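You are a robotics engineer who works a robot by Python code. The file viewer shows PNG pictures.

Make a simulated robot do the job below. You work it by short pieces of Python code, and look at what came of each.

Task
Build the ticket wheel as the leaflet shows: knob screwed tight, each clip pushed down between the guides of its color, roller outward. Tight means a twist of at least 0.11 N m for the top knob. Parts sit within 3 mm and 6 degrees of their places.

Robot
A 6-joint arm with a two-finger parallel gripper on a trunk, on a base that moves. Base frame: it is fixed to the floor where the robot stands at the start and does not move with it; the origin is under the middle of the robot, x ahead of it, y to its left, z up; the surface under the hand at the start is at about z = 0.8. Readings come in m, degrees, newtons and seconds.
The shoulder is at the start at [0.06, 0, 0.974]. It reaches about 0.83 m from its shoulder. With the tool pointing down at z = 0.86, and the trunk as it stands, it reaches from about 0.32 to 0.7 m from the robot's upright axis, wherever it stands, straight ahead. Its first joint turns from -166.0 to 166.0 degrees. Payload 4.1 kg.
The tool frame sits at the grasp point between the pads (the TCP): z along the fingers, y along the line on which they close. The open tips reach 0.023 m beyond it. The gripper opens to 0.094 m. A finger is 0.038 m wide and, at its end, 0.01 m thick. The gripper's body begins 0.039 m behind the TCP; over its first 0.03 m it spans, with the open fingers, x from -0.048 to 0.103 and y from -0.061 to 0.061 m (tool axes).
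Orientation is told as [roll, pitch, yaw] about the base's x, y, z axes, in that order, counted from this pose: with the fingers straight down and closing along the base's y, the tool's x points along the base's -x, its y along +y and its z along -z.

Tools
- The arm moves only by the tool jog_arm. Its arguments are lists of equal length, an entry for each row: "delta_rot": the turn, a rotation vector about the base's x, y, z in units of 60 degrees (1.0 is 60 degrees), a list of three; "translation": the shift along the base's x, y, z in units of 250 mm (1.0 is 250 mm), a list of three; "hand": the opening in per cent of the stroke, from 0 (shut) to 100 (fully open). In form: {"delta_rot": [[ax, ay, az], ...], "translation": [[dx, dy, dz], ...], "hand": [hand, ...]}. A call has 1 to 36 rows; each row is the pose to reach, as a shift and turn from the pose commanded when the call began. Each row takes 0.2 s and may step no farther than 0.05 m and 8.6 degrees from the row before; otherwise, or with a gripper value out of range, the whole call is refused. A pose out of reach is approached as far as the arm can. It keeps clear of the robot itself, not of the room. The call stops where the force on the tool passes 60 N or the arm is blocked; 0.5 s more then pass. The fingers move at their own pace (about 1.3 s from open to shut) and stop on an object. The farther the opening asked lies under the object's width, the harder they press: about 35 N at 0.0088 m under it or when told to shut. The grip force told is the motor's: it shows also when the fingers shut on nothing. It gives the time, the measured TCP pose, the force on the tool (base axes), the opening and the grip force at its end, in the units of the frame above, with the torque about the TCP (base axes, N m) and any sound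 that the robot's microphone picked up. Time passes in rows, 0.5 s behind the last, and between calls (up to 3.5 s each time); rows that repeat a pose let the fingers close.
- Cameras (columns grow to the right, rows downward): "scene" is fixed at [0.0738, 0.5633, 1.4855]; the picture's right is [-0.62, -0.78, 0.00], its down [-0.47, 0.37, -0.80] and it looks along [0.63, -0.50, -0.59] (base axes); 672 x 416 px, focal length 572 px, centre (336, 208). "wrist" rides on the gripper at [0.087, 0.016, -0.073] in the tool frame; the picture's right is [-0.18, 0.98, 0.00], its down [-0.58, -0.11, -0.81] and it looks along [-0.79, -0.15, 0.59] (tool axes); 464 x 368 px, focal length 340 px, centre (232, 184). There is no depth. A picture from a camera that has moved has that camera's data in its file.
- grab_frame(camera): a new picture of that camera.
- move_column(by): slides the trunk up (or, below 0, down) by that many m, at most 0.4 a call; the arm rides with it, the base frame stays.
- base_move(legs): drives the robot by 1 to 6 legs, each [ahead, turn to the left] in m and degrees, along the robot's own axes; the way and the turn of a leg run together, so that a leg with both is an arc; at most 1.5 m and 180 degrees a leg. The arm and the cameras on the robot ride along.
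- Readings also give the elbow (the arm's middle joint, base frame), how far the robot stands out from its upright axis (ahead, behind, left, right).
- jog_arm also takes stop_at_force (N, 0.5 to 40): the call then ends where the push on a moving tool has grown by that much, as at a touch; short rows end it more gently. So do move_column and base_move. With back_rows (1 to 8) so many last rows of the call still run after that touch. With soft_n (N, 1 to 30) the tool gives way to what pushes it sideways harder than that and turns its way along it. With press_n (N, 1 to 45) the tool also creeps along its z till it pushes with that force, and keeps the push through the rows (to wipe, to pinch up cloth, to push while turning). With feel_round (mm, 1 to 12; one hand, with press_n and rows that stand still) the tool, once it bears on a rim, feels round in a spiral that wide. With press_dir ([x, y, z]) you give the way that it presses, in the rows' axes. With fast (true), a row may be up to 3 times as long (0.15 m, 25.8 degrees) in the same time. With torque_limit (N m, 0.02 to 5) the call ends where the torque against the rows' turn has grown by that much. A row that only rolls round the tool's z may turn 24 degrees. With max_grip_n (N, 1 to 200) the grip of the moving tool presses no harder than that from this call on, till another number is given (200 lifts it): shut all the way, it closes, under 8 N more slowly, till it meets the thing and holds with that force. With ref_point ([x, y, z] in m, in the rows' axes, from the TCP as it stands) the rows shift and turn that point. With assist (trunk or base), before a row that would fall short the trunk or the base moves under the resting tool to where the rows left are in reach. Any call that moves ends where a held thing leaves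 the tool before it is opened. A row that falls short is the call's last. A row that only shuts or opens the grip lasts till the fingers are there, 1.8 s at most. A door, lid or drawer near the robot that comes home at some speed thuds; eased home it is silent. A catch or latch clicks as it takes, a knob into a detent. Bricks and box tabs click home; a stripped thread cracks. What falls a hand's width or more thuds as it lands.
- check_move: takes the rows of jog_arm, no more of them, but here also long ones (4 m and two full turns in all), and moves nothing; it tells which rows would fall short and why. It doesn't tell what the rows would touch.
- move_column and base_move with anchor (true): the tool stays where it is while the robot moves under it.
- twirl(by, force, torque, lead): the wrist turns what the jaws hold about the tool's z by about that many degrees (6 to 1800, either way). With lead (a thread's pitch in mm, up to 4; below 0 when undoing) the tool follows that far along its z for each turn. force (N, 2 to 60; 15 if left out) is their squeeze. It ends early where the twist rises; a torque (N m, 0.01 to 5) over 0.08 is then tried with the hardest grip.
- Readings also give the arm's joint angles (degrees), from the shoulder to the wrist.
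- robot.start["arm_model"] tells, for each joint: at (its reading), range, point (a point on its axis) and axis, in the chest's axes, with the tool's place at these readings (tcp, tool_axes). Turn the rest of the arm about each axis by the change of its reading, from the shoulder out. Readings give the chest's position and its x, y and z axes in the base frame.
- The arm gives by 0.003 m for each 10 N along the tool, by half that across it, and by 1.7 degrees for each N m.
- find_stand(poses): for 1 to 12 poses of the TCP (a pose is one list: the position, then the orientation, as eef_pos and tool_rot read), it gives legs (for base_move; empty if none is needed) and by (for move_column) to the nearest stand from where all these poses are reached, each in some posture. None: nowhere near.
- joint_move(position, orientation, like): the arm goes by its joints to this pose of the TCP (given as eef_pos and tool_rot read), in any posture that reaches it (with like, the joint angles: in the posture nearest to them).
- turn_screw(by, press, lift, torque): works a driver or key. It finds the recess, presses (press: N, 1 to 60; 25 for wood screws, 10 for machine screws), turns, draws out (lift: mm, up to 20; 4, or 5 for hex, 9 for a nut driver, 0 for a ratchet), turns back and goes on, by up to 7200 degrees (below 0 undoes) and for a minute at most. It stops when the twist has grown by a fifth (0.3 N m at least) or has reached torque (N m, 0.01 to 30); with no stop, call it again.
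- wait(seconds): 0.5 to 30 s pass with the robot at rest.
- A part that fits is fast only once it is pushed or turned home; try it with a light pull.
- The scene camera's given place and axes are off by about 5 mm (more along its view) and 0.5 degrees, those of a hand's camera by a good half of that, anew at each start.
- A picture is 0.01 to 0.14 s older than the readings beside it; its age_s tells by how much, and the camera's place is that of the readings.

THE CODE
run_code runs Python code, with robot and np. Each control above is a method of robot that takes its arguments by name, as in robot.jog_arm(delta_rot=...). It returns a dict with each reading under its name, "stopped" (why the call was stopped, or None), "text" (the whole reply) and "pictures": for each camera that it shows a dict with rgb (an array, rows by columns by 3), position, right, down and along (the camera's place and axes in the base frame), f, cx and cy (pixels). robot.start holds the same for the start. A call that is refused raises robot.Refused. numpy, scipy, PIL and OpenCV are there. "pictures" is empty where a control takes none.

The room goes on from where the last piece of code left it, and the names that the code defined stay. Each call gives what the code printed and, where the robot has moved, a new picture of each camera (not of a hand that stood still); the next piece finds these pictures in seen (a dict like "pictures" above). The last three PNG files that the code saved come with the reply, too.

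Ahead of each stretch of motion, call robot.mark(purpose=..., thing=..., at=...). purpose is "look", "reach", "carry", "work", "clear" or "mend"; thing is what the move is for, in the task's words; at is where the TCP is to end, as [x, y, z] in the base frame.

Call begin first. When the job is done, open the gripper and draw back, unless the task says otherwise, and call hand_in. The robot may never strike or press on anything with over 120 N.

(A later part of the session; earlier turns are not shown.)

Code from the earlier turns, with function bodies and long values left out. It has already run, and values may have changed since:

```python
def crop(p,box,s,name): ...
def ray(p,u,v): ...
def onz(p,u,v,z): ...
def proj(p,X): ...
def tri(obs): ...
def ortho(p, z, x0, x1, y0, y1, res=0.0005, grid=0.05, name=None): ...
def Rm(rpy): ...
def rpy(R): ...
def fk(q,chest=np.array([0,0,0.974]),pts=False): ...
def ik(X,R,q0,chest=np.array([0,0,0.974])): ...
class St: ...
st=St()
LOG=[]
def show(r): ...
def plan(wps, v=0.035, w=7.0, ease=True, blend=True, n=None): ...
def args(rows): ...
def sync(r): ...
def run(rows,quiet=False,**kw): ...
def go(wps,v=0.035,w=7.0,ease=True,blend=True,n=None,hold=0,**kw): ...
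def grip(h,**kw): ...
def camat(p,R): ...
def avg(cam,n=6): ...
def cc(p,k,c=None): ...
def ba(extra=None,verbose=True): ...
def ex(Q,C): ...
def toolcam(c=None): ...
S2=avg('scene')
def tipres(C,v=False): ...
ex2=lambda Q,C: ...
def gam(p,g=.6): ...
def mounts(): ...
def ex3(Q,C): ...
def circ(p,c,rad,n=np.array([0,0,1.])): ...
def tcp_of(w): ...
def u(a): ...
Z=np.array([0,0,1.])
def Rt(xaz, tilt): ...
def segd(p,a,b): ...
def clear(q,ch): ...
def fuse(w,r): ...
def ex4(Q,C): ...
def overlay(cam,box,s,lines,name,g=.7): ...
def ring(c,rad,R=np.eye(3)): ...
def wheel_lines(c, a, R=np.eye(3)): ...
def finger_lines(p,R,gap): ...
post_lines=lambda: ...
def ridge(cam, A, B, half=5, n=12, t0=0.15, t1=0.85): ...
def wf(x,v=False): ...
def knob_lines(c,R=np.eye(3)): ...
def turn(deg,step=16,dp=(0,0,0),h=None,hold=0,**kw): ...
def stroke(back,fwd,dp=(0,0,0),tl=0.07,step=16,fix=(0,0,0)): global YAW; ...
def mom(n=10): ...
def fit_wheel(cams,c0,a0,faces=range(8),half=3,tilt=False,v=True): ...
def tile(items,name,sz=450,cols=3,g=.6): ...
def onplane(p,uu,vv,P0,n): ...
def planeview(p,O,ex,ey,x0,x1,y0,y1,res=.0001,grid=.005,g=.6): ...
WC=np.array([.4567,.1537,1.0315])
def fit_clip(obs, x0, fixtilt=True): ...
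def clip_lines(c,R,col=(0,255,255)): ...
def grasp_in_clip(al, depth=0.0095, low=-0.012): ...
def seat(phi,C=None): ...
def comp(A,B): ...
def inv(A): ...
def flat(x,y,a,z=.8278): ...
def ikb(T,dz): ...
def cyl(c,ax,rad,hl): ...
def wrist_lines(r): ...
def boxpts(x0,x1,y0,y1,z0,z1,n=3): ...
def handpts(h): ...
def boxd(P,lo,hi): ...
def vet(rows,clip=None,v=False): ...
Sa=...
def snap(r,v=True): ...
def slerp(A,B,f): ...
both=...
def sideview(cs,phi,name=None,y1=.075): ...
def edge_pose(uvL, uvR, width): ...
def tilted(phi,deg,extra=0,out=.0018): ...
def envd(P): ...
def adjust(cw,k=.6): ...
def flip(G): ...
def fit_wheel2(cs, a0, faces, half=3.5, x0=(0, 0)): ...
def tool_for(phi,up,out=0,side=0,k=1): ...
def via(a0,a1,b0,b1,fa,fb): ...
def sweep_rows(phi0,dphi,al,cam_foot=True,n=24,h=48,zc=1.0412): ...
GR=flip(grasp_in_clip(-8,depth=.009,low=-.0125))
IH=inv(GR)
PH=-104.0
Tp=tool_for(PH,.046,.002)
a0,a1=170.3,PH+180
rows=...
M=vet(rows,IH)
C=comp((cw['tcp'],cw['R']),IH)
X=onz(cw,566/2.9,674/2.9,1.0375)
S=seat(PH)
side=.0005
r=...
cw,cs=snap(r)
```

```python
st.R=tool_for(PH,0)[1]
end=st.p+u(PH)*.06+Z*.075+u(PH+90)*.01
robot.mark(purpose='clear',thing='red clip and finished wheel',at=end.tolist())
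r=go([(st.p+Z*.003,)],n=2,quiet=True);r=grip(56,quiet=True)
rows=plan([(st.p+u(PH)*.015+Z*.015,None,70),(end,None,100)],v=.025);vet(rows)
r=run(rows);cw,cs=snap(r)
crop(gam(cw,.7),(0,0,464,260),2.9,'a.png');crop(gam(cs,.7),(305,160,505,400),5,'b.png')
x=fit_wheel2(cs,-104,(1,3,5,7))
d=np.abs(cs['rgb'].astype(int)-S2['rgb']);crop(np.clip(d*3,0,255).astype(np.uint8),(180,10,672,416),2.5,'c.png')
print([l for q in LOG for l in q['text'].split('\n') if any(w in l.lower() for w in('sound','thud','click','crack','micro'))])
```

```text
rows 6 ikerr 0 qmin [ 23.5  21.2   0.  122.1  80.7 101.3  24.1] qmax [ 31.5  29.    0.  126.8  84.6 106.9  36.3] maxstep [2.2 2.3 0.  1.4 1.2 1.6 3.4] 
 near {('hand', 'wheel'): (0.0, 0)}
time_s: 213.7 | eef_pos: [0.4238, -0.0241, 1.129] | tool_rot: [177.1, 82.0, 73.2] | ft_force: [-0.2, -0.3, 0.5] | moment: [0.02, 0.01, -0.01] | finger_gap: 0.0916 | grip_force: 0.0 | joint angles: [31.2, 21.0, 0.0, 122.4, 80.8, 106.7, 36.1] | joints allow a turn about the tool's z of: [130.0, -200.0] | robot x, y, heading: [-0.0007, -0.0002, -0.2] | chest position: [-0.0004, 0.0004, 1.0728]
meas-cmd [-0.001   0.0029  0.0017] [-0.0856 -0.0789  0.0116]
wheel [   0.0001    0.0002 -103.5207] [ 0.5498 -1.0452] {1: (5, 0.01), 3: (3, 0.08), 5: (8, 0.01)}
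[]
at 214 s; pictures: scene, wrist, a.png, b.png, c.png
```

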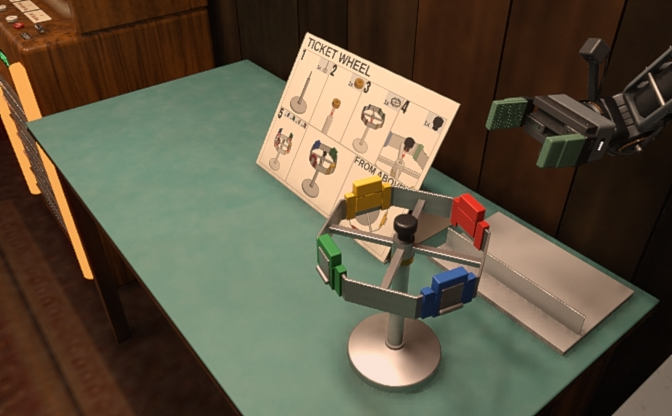

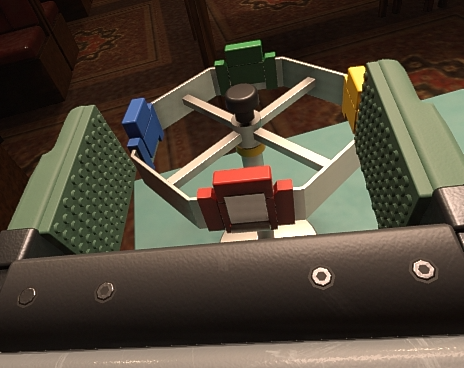

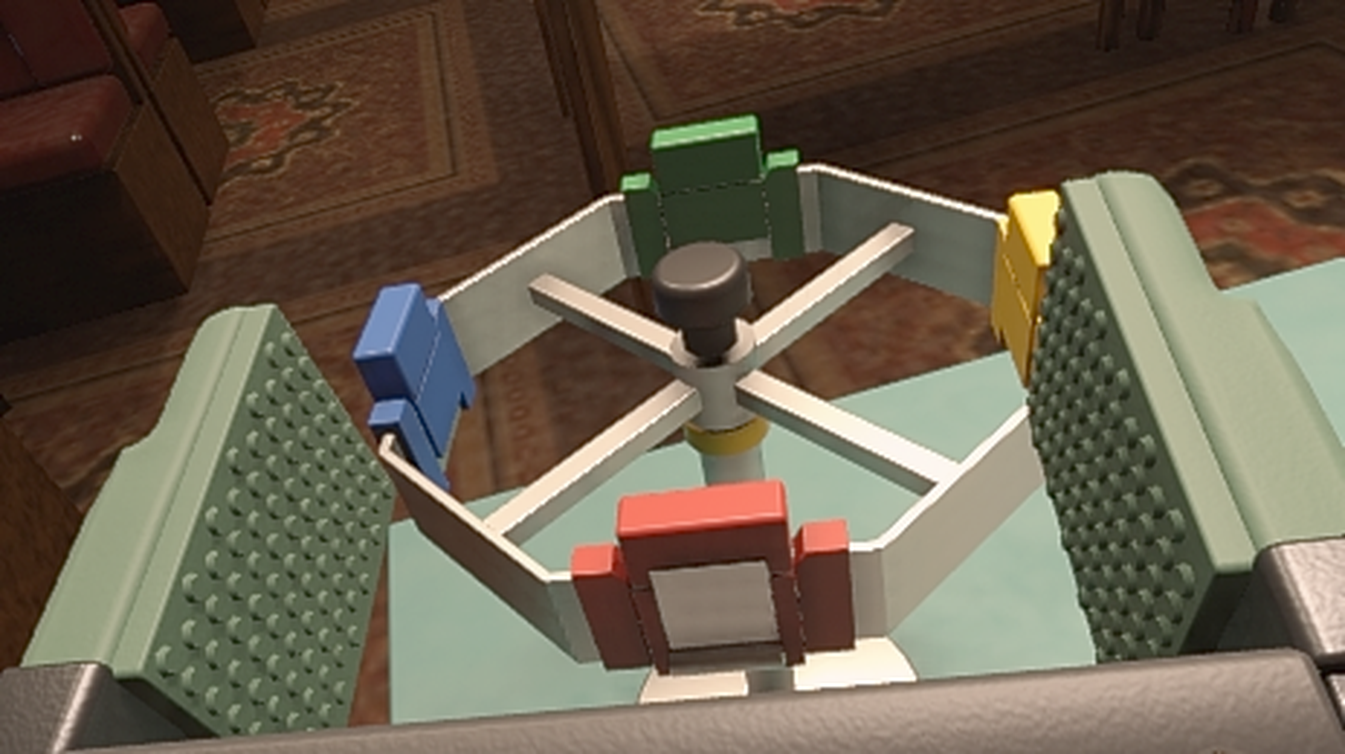

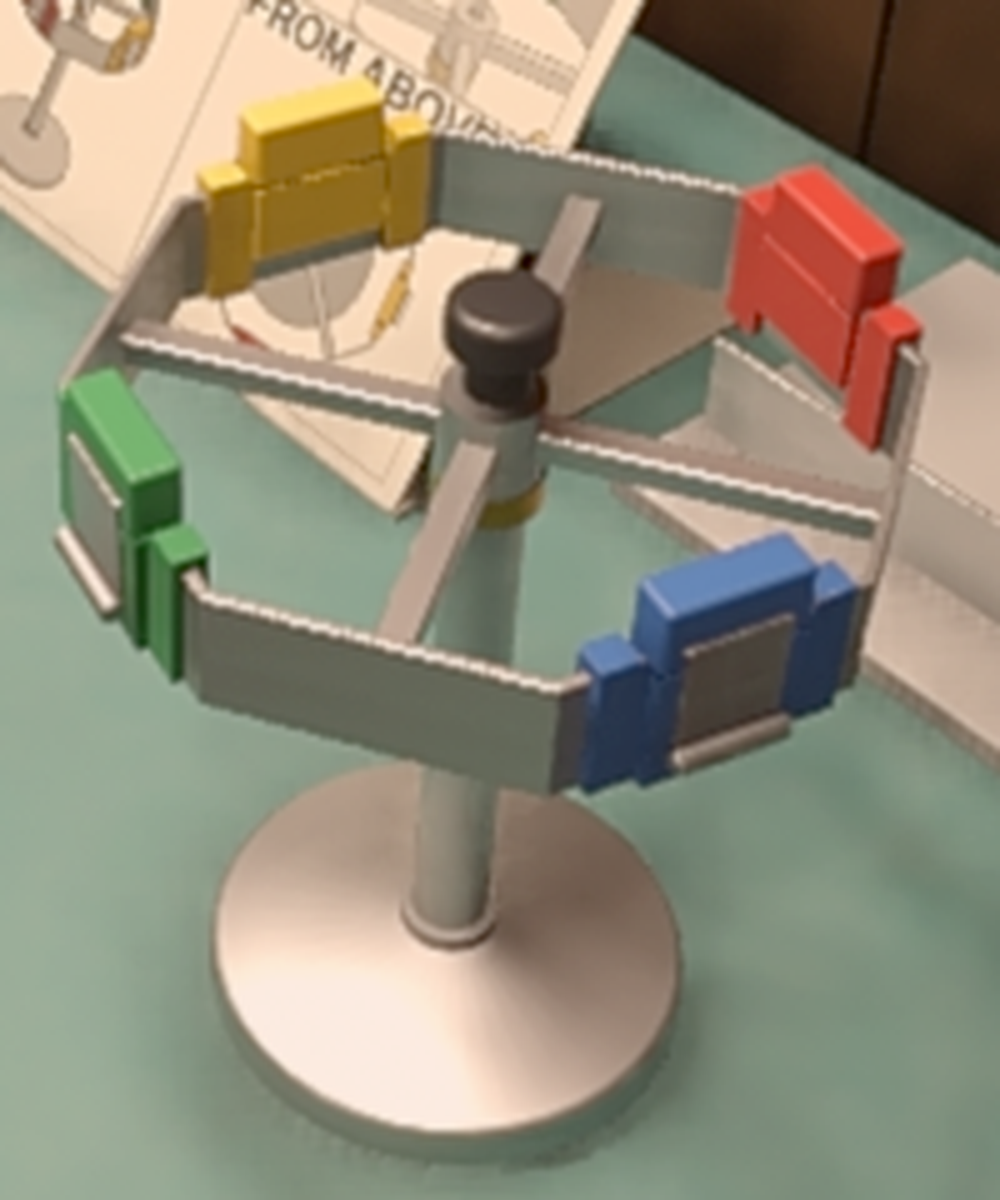

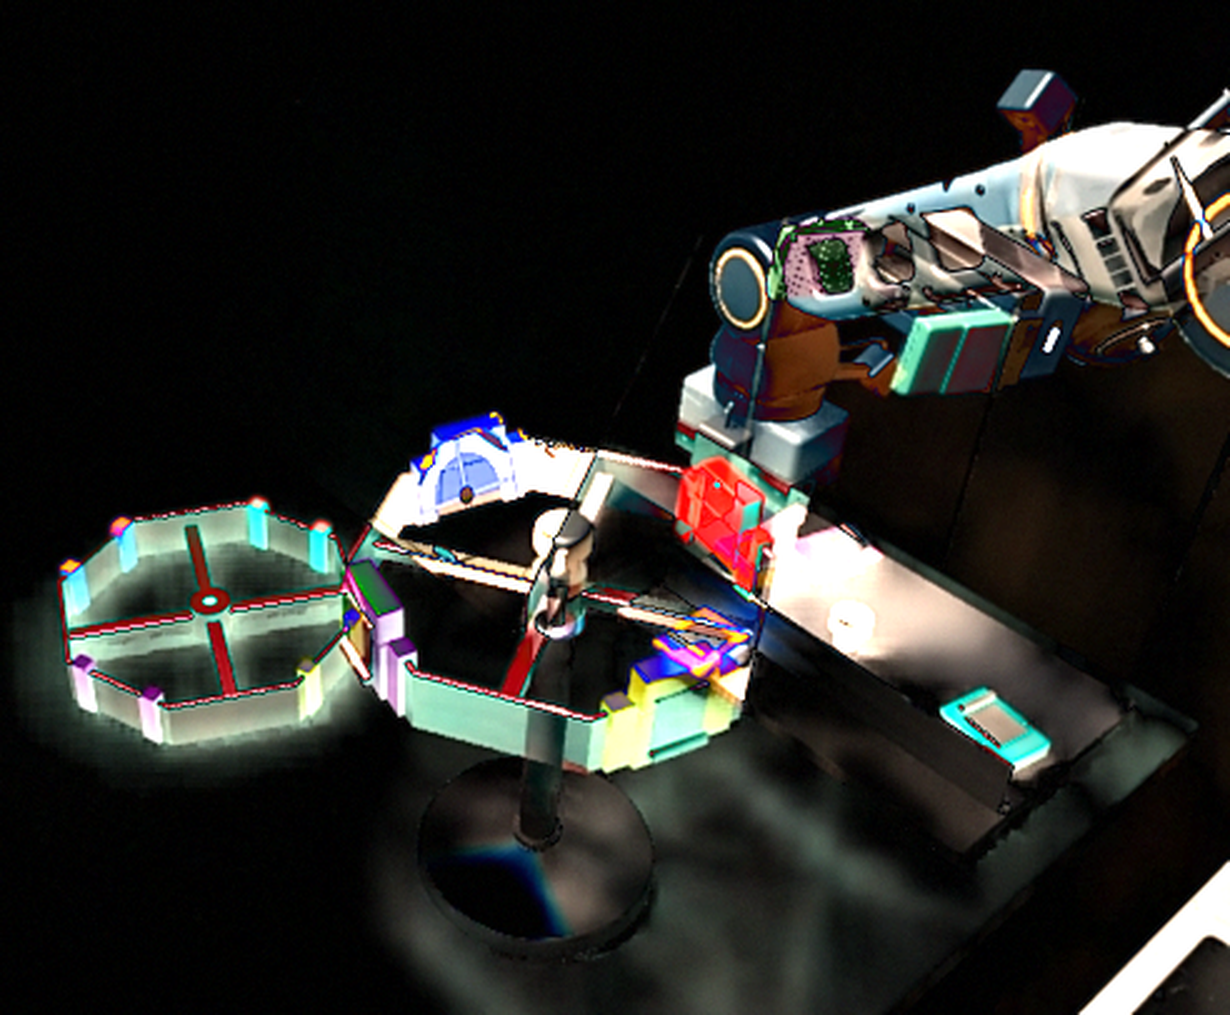

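```python
Sn=avg('scene',12)
def top(S):
    g=S['rgb'].astype(float).mean(2);out=[]
    for c in range(397,404):
        col=g[208:221,c];hi=col[:3].mean();lo=col[-2:].mean();i=np.argmax(col<(hi+lo)/2);out.append(208+i-1+(col[i-1]-(hi+lo)/2)/(col[i-1]-col[i]))
    return np.array(out)
print(top(Sa),top(Sn),'shift px',(top(Sn)-top(Sa)).mean())
tile([(Sa,(385,208,425,268-20)),(Sn,(385,208,425,268-20))],'a.png',sz=600,cols=2)
```

```text
[215.3336 214.5974 214.2868 213.8514 213.7146 213.4955 213.6131] [215.3425 214.5942 214.2931 213.8133 213.6089 213.3621 213.4436] shift px -0.062111088420047214
at 214 s; pictures: a.png
```

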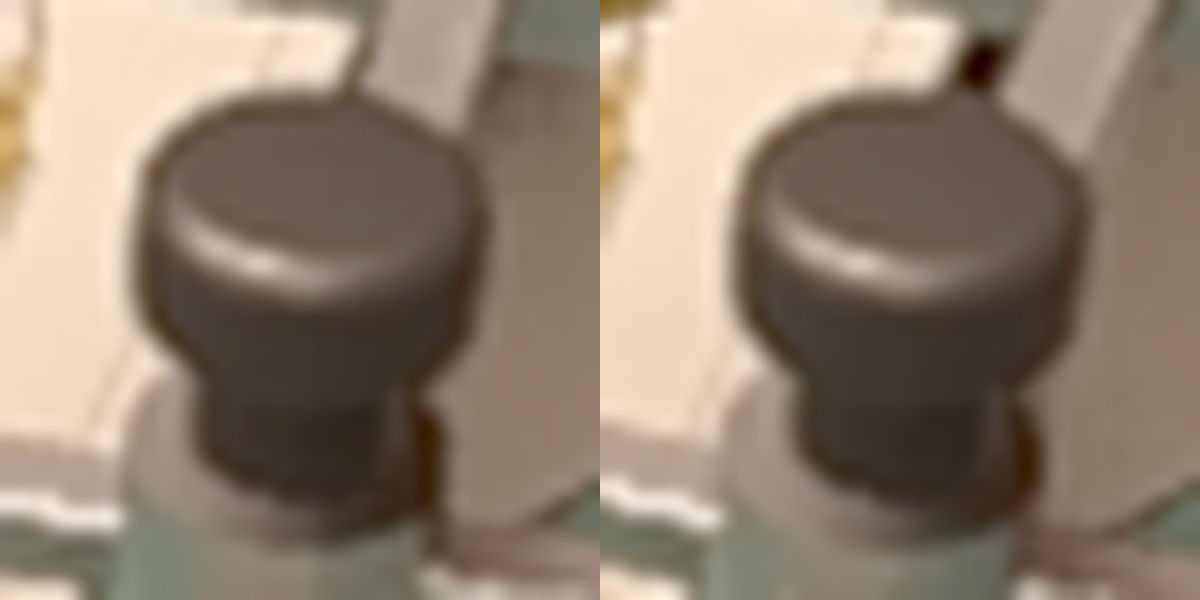

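Request:
hand_in()

```text
Handed in.
```

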